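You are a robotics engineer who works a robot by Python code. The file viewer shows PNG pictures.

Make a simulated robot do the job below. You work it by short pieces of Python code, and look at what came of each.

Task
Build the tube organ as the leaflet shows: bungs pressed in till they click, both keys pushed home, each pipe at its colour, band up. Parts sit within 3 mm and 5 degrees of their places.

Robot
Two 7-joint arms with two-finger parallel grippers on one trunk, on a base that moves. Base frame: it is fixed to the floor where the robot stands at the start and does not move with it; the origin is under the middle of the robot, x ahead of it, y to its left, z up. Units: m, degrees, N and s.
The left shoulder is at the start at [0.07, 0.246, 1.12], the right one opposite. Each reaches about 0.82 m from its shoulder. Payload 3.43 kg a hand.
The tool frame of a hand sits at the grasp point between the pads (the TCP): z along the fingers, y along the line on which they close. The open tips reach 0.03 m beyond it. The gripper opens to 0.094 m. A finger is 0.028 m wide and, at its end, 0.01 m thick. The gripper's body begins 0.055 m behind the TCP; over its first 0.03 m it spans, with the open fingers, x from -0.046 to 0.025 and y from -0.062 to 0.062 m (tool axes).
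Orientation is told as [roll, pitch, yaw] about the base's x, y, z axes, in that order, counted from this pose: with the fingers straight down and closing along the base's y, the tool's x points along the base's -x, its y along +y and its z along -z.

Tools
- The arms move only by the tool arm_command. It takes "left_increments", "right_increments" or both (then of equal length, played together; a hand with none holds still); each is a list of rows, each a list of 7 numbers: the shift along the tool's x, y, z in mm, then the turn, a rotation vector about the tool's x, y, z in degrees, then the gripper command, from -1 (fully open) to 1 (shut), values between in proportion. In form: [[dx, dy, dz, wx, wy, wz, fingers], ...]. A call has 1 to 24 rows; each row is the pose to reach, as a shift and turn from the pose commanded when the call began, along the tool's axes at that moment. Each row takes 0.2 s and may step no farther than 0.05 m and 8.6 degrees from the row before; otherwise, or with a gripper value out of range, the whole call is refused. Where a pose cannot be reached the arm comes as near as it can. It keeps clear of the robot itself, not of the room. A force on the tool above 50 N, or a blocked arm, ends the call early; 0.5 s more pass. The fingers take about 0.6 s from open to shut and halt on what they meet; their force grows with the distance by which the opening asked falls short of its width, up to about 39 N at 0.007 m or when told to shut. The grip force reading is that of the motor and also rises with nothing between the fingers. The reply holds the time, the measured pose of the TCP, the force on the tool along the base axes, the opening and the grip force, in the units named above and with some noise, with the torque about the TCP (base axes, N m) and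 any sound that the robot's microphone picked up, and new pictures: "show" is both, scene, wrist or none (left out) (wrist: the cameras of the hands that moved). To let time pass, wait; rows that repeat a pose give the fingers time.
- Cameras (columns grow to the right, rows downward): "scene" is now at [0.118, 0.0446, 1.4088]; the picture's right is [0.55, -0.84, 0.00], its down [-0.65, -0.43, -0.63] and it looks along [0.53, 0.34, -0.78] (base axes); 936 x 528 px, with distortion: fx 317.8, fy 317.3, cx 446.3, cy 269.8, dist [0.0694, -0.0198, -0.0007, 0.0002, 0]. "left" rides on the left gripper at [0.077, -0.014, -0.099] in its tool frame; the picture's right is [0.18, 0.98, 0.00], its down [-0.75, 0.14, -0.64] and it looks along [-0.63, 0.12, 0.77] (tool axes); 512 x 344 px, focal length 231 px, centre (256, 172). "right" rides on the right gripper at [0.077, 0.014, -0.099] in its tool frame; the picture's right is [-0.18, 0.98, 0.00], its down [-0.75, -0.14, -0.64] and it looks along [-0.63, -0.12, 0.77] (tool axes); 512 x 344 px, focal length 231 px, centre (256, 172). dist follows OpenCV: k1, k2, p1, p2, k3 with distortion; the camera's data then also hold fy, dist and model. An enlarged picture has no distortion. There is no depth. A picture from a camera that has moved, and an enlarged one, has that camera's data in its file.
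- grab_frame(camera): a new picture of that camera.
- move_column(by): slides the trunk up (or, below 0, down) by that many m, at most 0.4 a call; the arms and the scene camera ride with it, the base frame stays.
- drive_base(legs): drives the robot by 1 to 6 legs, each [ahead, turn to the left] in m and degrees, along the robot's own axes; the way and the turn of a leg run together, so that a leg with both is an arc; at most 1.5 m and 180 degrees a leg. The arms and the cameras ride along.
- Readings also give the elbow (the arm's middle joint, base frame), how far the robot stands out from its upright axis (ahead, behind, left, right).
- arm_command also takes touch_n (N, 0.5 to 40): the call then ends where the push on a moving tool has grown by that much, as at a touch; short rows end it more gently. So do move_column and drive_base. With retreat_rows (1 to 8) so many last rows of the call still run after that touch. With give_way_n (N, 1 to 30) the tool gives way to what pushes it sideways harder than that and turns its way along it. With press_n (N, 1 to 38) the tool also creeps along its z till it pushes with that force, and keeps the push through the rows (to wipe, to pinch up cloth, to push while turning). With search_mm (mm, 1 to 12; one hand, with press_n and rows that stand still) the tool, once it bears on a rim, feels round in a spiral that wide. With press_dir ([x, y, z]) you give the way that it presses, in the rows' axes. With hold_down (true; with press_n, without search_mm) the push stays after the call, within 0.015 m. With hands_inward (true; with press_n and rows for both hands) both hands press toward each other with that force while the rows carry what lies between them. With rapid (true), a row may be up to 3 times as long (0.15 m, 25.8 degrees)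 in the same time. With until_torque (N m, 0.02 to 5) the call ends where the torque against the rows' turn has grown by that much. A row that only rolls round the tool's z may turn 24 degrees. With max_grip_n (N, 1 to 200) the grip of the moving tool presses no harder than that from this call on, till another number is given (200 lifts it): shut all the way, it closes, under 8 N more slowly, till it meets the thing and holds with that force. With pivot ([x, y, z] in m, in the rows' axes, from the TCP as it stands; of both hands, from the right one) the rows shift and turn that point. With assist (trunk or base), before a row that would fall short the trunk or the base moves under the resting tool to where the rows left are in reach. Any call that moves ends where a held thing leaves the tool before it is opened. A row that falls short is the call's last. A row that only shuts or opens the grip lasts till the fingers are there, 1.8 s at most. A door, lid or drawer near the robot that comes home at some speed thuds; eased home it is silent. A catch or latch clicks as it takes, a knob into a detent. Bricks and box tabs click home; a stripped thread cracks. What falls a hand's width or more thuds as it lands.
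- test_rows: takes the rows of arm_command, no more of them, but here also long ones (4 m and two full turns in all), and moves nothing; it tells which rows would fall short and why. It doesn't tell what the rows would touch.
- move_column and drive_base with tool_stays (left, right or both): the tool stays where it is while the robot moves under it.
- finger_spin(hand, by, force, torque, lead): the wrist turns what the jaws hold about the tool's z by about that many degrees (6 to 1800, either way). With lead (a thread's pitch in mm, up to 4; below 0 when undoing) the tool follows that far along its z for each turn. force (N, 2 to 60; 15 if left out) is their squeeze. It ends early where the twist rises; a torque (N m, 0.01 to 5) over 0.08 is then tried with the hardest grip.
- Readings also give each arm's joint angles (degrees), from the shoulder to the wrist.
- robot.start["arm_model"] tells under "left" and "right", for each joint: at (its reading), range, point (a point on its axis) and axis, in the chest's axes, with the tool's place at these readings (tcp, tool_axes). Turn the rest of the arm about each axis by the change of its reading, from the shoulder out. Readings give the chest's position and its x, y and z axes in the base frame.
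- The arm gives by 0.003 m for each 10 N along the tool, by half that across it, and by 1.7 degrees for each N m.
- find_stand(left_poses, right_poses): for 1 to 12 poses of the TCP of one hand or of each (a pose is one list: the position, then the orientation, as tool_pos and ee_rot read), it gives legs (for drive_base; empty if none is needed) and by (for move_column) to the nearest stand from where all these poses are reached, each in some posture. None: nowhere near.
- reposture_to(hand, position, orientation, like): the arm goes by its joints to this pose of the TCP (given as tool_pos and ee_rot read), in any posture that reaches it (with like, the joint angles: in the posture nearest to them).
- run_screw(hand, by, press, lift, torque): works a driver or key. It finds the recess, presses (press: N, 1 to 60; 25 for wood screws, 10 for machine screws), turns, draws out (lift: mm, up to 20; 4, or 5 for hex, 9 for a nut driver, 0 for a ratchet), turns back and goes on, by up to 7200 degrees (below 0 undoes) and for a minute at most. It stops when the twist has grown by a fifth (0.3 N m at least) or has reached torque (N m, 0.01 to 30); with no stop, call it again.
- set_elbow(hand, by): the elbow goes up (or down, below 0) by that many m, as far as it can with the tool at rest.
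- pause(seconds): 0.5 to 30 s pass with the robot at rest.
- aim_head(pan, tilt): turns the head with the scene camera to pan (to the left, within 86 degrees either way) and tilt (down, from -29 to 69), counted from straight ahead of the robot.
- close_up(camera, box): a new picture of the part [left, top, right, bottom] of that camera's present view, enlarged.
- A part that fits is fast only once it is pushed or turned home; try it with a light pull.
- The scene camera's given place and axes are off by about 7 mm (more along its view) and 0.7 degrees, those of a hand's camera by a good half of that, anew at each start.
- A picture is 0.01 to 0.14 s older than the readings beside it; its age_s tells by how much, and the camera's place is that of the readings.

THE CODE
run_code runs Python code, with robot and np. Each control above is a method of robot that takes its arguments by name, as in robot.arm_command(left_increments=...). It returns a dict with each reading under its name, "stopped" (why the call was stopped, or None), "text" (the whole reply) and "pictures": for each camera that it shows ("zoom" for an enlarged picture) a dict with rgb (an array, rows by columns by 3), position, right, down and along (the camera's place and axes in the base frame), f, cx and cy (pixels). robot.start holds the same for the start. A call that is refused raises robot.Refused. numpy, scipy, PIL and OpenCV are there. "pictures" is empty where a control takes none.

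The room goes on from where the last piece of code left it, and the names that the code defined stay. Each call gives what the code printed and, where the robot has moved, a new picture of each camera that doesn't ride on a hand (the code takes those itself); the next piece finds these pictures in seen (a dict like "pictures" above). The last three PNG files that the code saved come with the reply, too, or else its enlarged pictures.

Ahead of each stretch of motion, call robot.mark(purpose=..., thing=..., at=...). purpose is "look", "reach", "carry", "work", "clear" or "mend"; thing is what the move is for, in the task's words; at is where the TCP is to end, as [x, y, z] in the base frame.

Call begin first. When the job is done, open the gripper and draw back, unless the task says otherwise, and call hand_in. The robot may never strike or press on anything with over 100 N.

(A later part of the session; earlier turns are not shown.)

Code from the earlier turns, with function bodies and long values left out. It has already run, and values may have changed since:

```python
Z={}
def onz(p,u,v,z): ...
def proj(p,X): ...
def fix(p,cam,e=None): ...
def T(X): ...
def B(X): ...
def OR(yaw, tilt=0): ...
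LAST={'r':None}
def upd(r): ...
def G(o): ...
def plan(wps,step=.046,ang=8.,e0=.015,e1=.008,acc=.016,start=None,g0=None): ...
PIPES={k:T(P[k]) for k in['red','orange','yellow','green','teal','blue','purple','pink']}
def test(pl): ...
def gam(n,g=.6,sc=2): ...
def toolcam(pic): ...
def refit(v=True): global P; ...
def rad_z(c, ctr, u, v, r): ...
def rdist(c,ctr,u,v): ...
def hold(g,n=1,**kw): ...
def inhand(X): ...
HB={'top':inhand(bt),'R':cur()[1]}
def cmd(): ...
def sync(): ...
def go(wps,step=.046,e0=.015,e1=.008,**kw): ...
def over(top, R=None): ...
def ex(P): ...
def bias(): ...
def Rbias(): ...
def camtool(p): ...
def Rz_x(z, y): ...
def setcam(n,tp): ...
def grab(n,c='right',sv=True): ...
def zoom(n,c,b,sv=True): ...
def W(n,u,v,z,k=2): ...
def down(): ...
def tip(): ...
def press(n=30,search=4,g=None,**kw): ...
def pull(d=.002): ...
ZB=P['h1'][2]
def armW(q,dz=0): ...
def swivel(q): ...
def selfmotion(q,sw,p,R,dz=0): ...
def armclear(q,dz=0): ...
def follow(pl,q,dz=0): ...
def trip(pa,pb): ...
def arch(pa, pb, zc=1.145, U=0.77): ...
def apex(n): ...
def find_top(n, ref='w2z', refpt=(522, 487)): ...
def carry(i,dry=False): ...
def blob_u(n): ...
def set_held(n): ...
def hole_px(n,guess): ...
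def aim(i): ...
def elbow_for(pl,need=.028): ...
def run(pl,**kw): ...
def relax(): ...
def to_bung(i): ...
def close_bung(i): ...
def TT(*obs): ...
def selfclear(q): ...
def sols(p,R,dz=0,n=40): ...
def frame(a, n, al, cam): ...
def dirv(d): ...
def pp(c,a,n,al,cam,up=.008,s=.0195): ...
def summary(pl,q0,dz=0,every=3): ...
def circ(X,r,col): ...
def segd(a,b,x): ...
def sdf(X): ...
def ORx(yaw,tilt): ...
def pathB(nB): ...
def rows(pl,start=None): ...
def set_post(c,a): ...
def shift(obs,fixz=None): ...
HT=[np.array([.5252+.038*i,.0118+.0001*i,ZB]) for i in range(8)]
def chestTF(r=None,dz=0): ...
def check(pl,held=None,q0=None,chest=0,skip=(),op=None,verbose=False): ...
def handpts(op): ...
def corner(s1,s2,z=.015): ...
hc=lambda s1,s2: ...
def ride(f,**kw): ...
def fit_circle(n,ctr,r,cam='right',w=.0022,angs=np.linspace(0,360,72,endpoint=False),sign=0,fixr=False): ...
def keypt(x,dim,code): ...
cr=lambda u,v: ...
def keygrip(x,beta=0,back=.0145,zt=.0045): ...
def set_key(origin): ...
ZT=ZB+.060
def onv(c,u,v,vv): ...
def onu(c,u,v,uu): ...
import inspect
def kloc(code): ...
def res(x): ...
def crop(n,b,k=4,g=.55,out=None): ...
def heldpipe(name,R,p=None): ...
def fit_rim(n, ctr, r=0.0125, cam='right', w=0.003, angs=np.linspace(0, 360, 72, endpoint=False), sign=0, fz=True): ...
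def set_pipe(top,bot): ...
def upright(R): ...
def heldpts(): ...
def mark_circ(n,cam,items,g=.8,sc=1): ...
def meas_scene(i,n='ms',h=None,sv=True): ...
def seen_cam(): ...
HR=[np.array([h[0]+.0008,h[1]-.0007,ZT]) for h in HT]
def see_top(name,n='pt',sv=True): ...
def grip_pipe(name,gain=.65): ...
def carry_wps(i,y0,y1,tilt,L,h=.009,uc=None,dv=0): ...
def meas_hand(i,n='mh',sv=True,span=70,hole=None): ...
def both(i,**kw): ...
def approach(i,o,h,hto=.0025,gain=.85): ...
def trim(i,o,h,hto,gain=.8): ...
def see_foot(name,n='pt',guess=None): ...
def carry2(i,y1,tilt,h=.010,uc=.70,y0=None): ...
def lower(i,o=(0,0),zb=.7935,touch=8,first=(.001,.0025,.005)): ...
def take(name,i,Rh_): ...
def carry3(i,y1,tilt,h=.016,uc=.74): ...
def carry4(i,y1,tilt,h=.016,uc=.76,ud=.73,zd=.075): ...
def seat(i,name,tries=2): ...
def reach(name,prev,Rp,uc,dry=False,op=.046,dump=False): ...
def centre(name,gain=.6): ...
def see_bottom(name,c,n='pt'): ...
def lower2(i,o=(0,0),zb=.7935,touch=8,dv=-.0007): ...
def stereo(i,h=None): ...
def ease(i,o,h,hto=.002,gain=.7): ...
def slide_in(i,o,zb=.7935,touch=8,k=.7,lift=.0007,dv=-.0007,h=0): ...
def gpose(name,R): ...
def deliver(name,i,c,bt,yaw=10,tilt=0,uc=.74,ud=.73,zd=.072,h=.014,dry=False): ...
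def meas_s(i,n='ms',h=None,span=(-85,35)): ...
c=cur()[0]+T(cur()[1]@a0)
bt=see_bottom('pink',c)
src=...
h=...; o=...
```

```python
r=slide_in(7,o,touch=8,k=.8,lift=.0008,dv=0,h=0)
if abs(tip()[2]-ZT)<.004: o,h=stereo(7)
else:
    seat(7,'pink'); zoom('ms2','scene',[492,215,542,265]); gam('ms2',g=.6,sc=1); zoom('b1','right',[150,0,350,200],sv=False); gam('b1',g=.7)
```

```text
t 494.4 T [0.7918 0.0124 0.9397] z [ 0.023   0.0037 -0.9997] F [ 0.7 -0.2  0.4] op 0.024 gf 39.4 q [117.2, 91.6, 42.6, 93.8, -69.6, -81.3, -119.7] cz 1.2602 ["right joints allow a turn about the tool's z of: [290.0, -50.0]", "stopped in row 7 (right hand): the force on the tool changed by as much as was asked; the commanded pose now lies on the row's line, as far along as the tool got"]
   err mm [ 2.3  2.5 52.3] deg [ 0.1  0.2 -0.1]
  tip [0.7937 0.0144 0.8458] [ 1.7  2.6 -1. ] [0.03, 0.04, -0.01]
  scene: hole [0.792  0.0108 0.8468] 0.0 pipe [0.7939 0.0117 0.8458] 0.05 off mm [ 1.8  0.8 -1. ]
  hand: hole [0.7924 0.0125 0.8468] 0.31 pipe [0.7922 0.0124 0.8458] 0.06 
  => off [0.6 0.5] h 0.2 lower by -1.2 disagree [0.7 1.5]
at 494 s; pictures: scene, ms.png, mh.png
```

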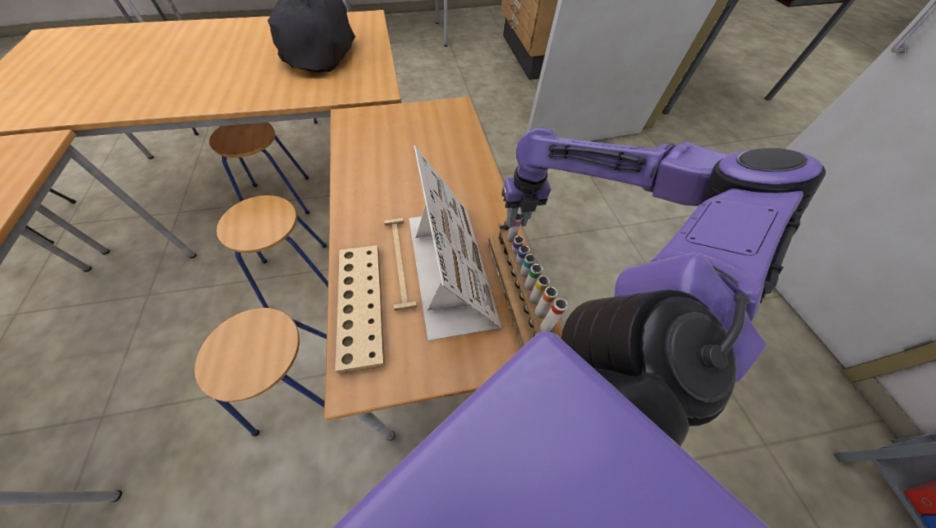

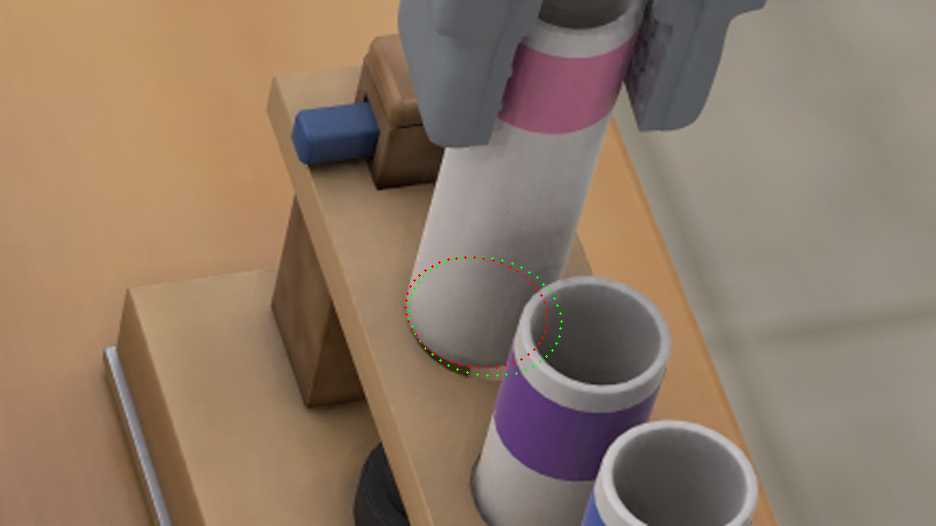

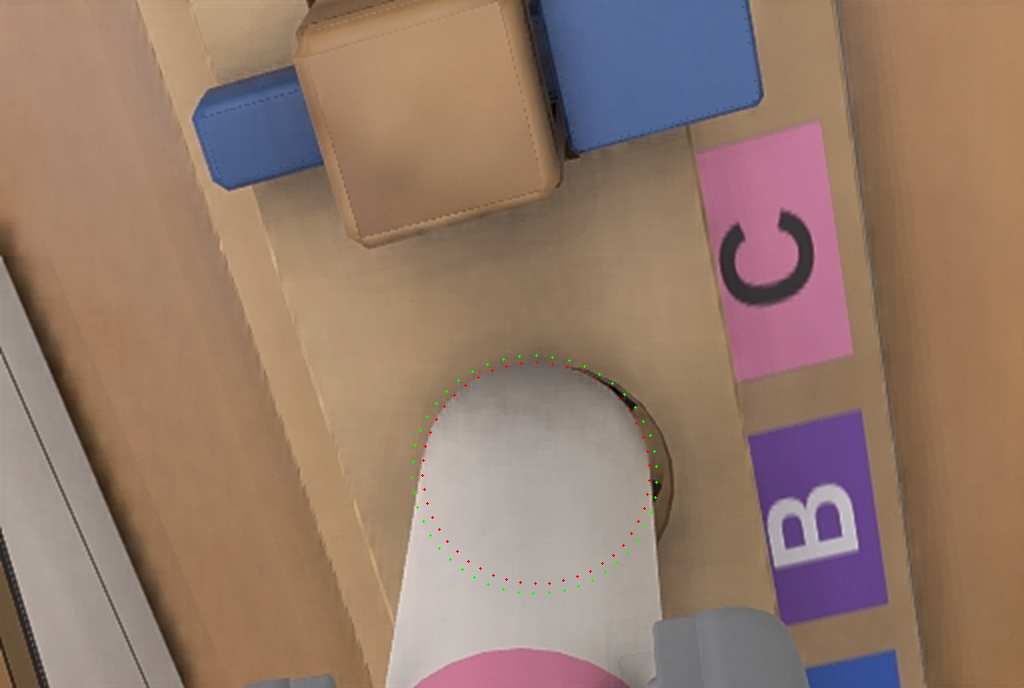

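```python
HB['top']=inhand(HR[7]+[.0011,.0012,0]); t0,Rc=cmd()
run([(t0+[-.0002,-.0002,.0004],Rc,1.),(t0+[-.0004,-.0004,.0004],Rc,1.)]); print(((tip()-HR[7])*1000).round(1)); o,h=stereo(7)
```

```text
t 495.3 T [0.7882 0.0107 0.9414] z [ 0.0281  0.0017 -0.9996] F [-0.  -0.7 -0.1] op 0.024 gf 39.1 q [117.3, 92.2, 42.8, 94.3, -70.2, -81.5, -119.4] cz 1.2595 ["right joints allow a turn about the tool's z of: [290.0, -50.0]"]
   err mm [-3.2 -1.3  1.3] deg [-0.1 -0.3  0.1]
[-2.  -0.7  1.7]
  scene: hole [0.792  0.0108 0.8468] 0.0 pipe [0.7907 0.0116 0.8485] 0.03 off mm [-1.3  0.8  1.7]
  hand: hole [0.7894 0.0101 0.8468] 0.13 pipe [0.7896 0.0105 0.8485] 0.06 
  => off [-0.3  0.4] h 0.4 lower by 1.3 disagree [-0.1 -0.2]
at 495 s; pictures: scene, ms.png, mh.png
```

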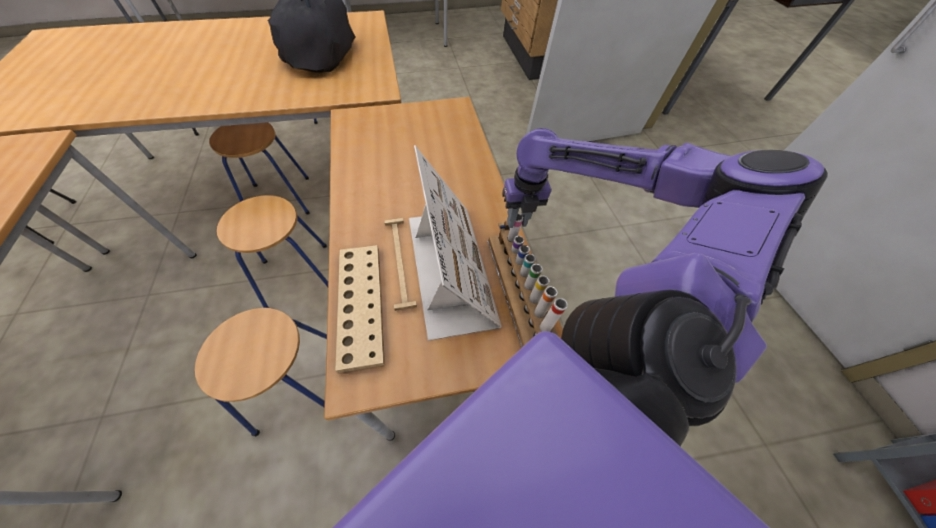

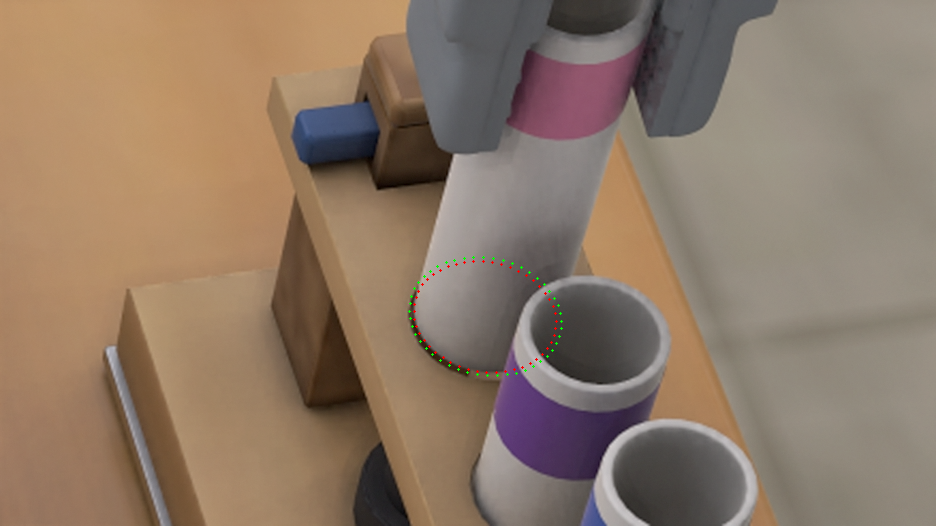

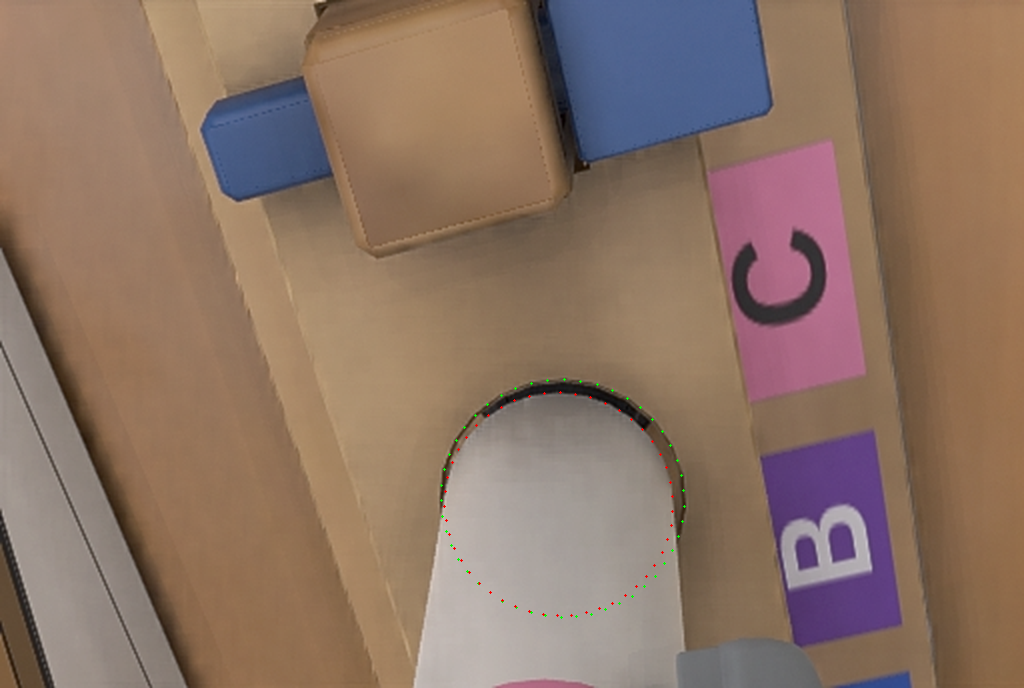

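```python
HB['top']=inhand(HR[7]+[o[0],o[1],h])
r=lower2(7,(0,0),touch=8,dv=0)
if abs(tip()[2]-ZT)<.004: o,h=stereo(7)
else:
    seat(7,'pink'); zoom('ms2','scene',[492,215,542,265]); gam('ms2',g=.6,sc=1); zoom('b1','right',[150,0,350,200],sv=False); gam('b1',g=.7)
```

```text
t 498.6 T [0.789  0.0116 0.8917] z [ 0.0262 -0.     -0.9997] F [ 0.6 -0.  -0.4] op 0.024 gf 38.8 q [111.9, 85.8, 37.0, 89.8, -70.5, -67.5, -124.3] cz 1.2606 ["right joints allow a turn about the tool's z of: [360.0, -40.0]", "stopped in row 13 (right hand): the force on the tool changed by as much as was asked; the commanded pose now lies on the row's line, as far along as the tool got"]
   err mm [-2.4 -0.4  5.4] deg [-0.2 -0.2 -0. ]
  tip [0.7923 0.0129 0.7976] [  0.3   1.1 -49.3] [0.01, -0.09, 0.03]
at 499 s; pictures: scene, ms2.png, b1.png
```

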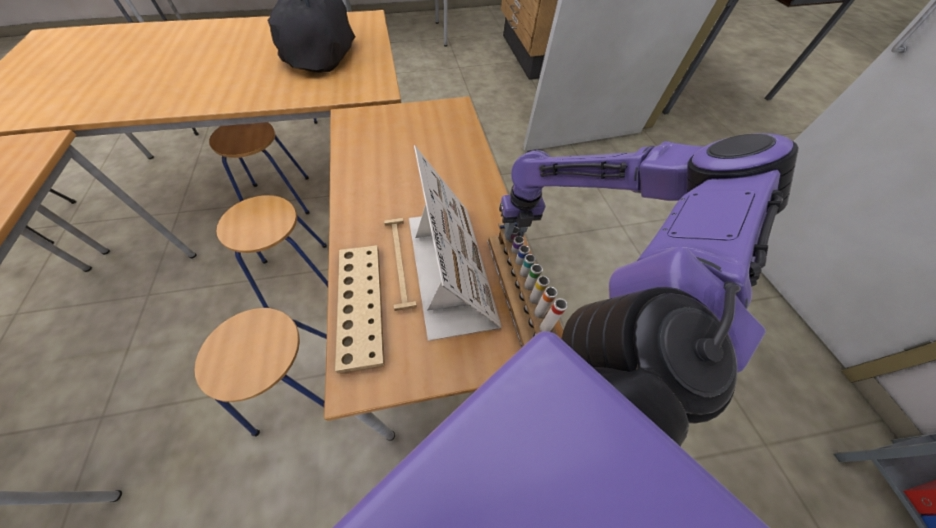

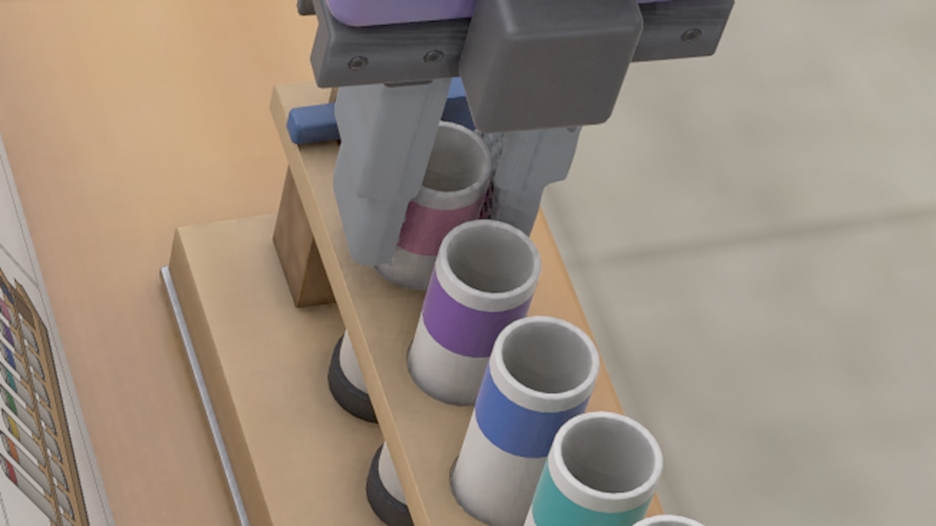

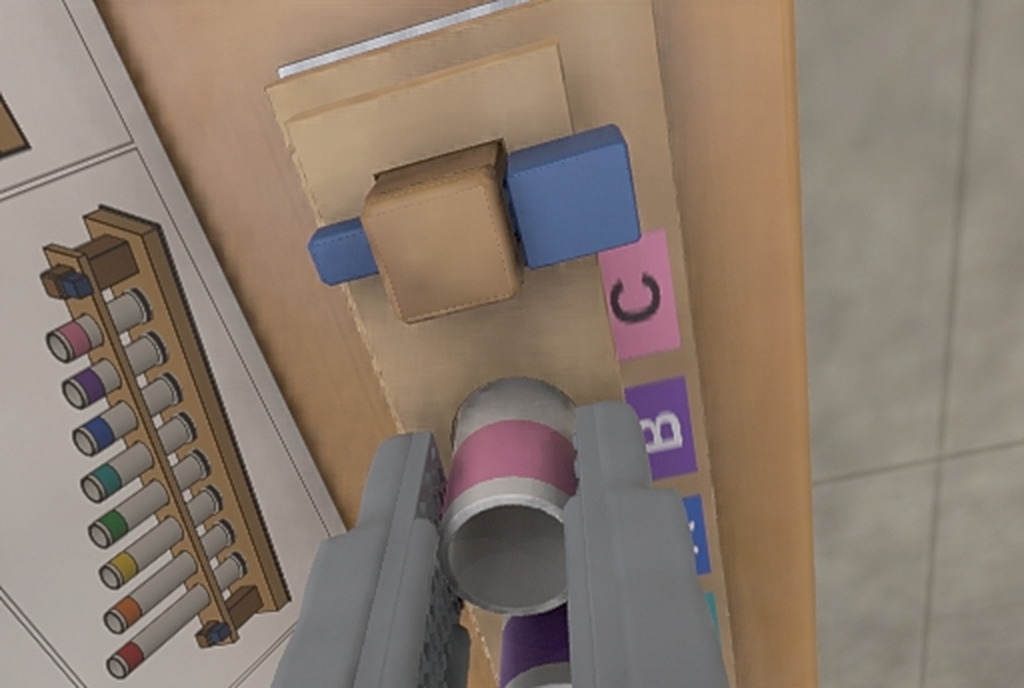

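```python
zoom('k1','right',[185,25,315,112],sv=False); gam('k1',g=.6)
c=fix(Z['k1'],'right'); print(T(c['position']))
```

```text
[ 0.8622 -0.0108  0.9899]
at 499 s; pictures: k1.png
```

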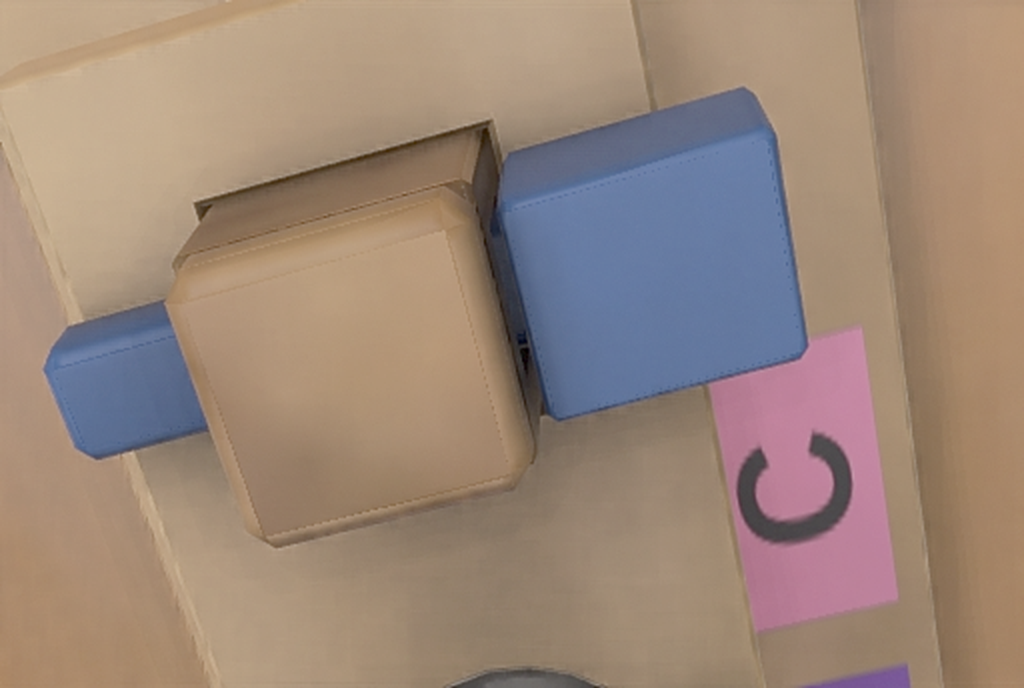

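```python
print('board back',W('b1',268,92,ZB),W('b1',365,385,ZB),'front',W('b1',655,20,ZB),W('b1',698,370,ZB))
print('rail back',W('k1',75,315,ZT),W('k1',205,655,ZT),'front',W('k1',645,60,ZT),W('k1',755,640,ZT))
print('post top (dashed)',W('k1',190,302,.867),W('k1',262,537,.867),W('k1',445,231,.867),W('k1',507,477,.867))
print('post front edge',W('k1',478,215,.865),W('k1',533,445,.865),'back',W('k1',167,300,.865),W('k1',250,530,.865))
print('head top',W('k1',498,205,.862),W('k1',549,412,.862),W('k1',778,135,.862),W('k1',807,347,.862))
print('square hole',W('k1',195,203,ZT),W('k1',492,121,ZT),'tip',W('k1',45,368,.8535),W('k1',78,450,.8535))
```

```text
board back [0.8533 0.0525 0.7868] [0.7845 0.057  0.7868] front [ 0.8457 -0.0312  0.7868] [ 0.7673 -0.0311  0.7868]
rail back [0.8365 0.0334 0.8468] [0.8095 0.0336 0.8468] front [ 0.8422 -0.0107  0.8468] [ 0.8    -0.0107  0.8468]
post top (dashed) [0.8391 0.0198 0.867 ] [0.8239 0.0205 0.867 ] [0.8391 0.0031 0.867 ] [0.8238 0.0033 0.867 ]
post front edge [0.8391 0.0011 0.865 ] [0.8248 0.0013 0.865 ] back [0.8392 0.0217 0.865 ] [0.824  0.0217 0.865 ]
head top [0.8388 0.     0.862 ] [ 0.8258 -0.      0.862 ] [ 0.8385 -0.0179  0.862 ] [ 0.8257 -0.0176  0.862 ]
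square hole [0.8413 0.0221 0.8468] [0.8412 0.0003 0.8468] tip [0.8349 0.0349 0.8535] [0.829  0.0349 0.8535]
at 499 s; pictures: none, as the robot has not moved
```

```python
PIPES['pink*']=np.array([HT[7][0],HT[7][1],.8855])
t0,Rc=cmd(); g=G(.044); fin=np.array([.745,-.045,1.05])
pl=[(t0,Rc,g)]*2+plan([(t0+[0,0,.07],Rc,g,.03),(fin,OR(176,0),-1.)],start=(t0,Rc),g0=g,e0=.012,e1=.008)
check(pl); a=follow(pl,np.array(LAST['r']['right_joint angles'])); print([armW(q)[3].round(3) for q in a[::3]],armW(a[-1])[3]); t=test(pl); print(t)
sc=seen_cam(); print('wall foot',T(onz(sc,718,218,0)),T(onz(sc,850,368,0)))
if t.startswith('every') and armW(a[-1])[3][1]>-.2:
    robot.mark(purpose='clear',thing='pink pipe',at=list(B(fin)))
    r=run(pl)
    grab('f1'); gam('f1',g=.8)
    zoom('f2','scene',[480,210,590,340],sv=False); gam('f2',g=.7,sc=1)
```

```text
8 rows; close: {'purple*': (0.018, 1), 'pink*': (0.009, 2), 'postF': (0.018, 1), 'rail': (0.014, 0), 'keyF': (0.024, 1)} d 0.429 0.485 ikerr 0.0001 qend [ 124.  111.   62.  105.  -59. -120. -109.] maxdq 13.0
[array([ 0.527, -0.121,  1.253]), array([ 0.504, -0.138,  1.244]), array([ 0.44 , -0.165,  1.207])] [ 0.4339 -0.1663  1.2046]
every row is in reach
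wall foot [ 1.3411 -1.6081  0.    ] [ 0.4065 -1.6124  0.    ]
t 501.0 T [ 0.7433 -0.0461  1.0514] z [ 0.0056  0.0049 -1.    ] F [ 1.  -0.7  0.7] op 0.0938 gf 0.0 q [122.0, 110.9, 63.6, 104.5, -59.4, -118.5, -110.2] cz 1.2609 ["right joints allow a turn about the tool's z of: [290.0, -80.0]"]
   err mm [-1.7 -1.1  1.4] deg [ 0.3 -0.3  0.2]
at 501 s; pictures: scene, f1.png, f2.png
```

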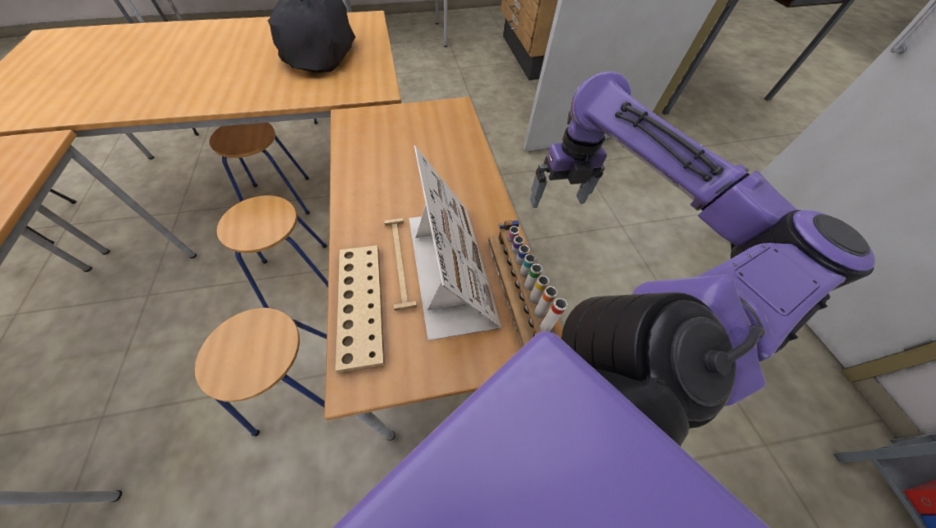

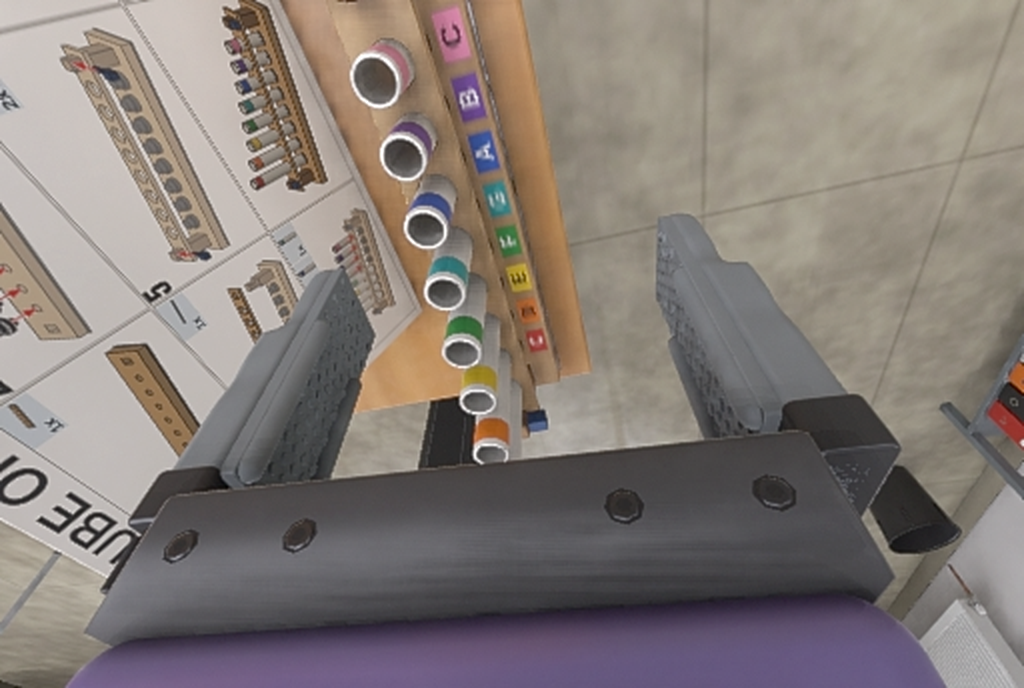

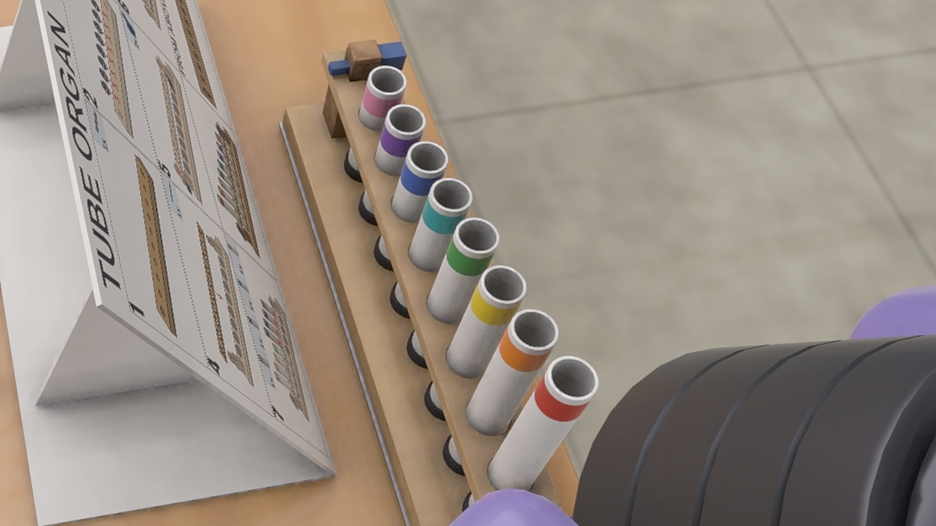

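```python
zoom('f3','right',[240,185,300,228],sv=False); gam('f3',g=.7)
zoom('f4','right',[150,10,330,245],sv=False)
zoom('f5','scene',[495,222,575,315],sv=False); gam('f5',g=.7,sc=1)
Ls=dict(red=.1715,orange=.154,yellow=.1384,green=.129,teal=.1176,blue=.106,purple=.0955,pink=.0895)
for i,k in enumerate(Ls):
    t=np.array([HT[i][0],HT[i][1],.7955+Ls[k]])
    a=min((fit_circle('f5',t+[du,dv,0],.0105,cam='scene',sign=1,w=.003,fixr=True) for du in(-.002,0,.002) for dv in(-.002,0,.002)),key=lambda f:f[2])
    s=f'{k:7s} scene off {((a[0]-t)*1000).round(1)} r{a[2]*1e3:.2f}'
    if i>0:
        b=min((fit_circle('f4',t+[du,dv,0],.0105,sign=1,w=.003,fixr=True) for du in(-.002,0,.002) for dv in(-.002,0,.002)),key=lambda f:f[2])
        X,e=TT(('f5','scene',*proj(fix(Z['f5'],'scene'),B(a[0]))),('f4','right',*proj(fix(Z['f4'],'right'),B(b[0])))); s+=f'  stereo off {((X-t)*1000).round(1)} r{b[2]*1e3:.2f}'
    print(s)
```

```text
red     scene off [ 0.2 -0.9  0. ] r0.15
orange  scene off [0.2 0.  0. ] r0.14  stereo off [-0.4 -0.1  0.8] r0.16
yellow  scene off [-0.3 -0.6  0. ] r0.12  stereo off [-0.7 -0.9  0.4] r0.10
green   scene off [ 0.5 -1.2  0. ] r0.13  stereo off [-0.9 -1.   1.9] r0.08
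teal    scene off [-0.4 -0.7  0. ] r0.12  stereo off [-1.  -1.1  0.5] r0.09
blue    scene off [-1.2 -0.6  0. ] r0.12  stereo off [-1.8 -1.1  0.2] r0.09
purple  scene off [-0.6 -0.8  0. ] r0.13  stereo off [-1.6 -1.1  0.6] r0.09
pink    scene off [-0.4 -1.1  0. ] r0.18  stereo off [-2.3 -0.9  1.7] r0.12
at 501 s; pictures: f3.png, f5.png
```

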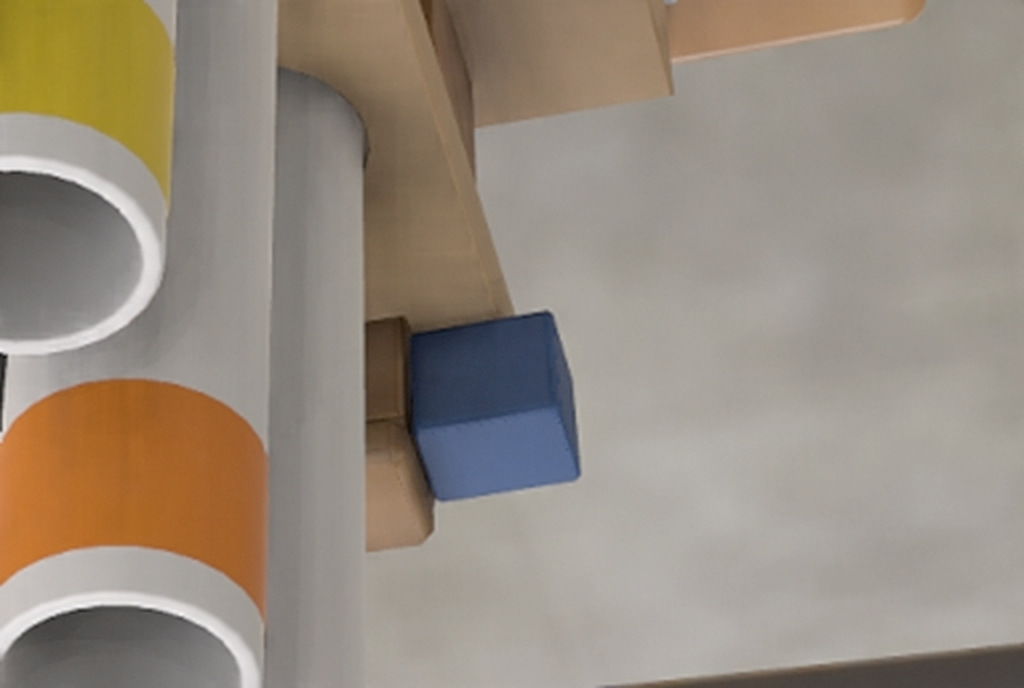

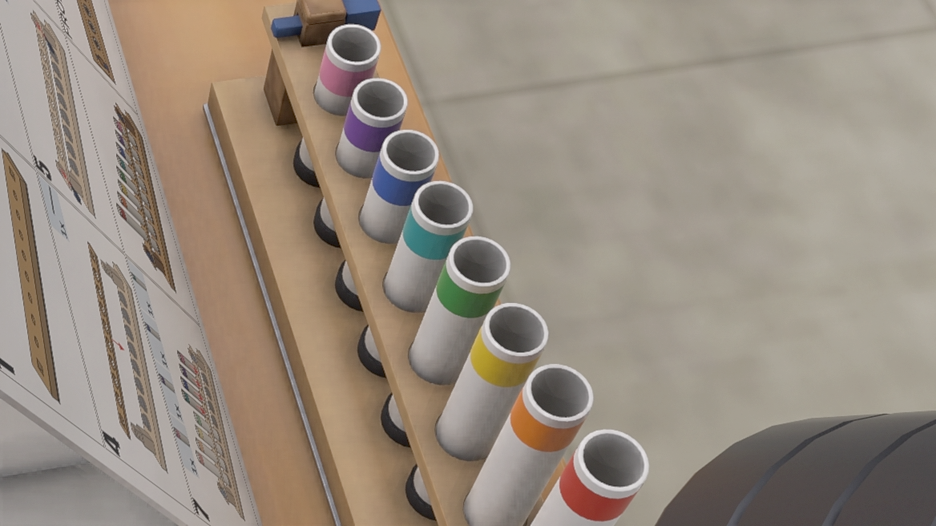

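Request:
hand_in()

```text
Handed in.
```

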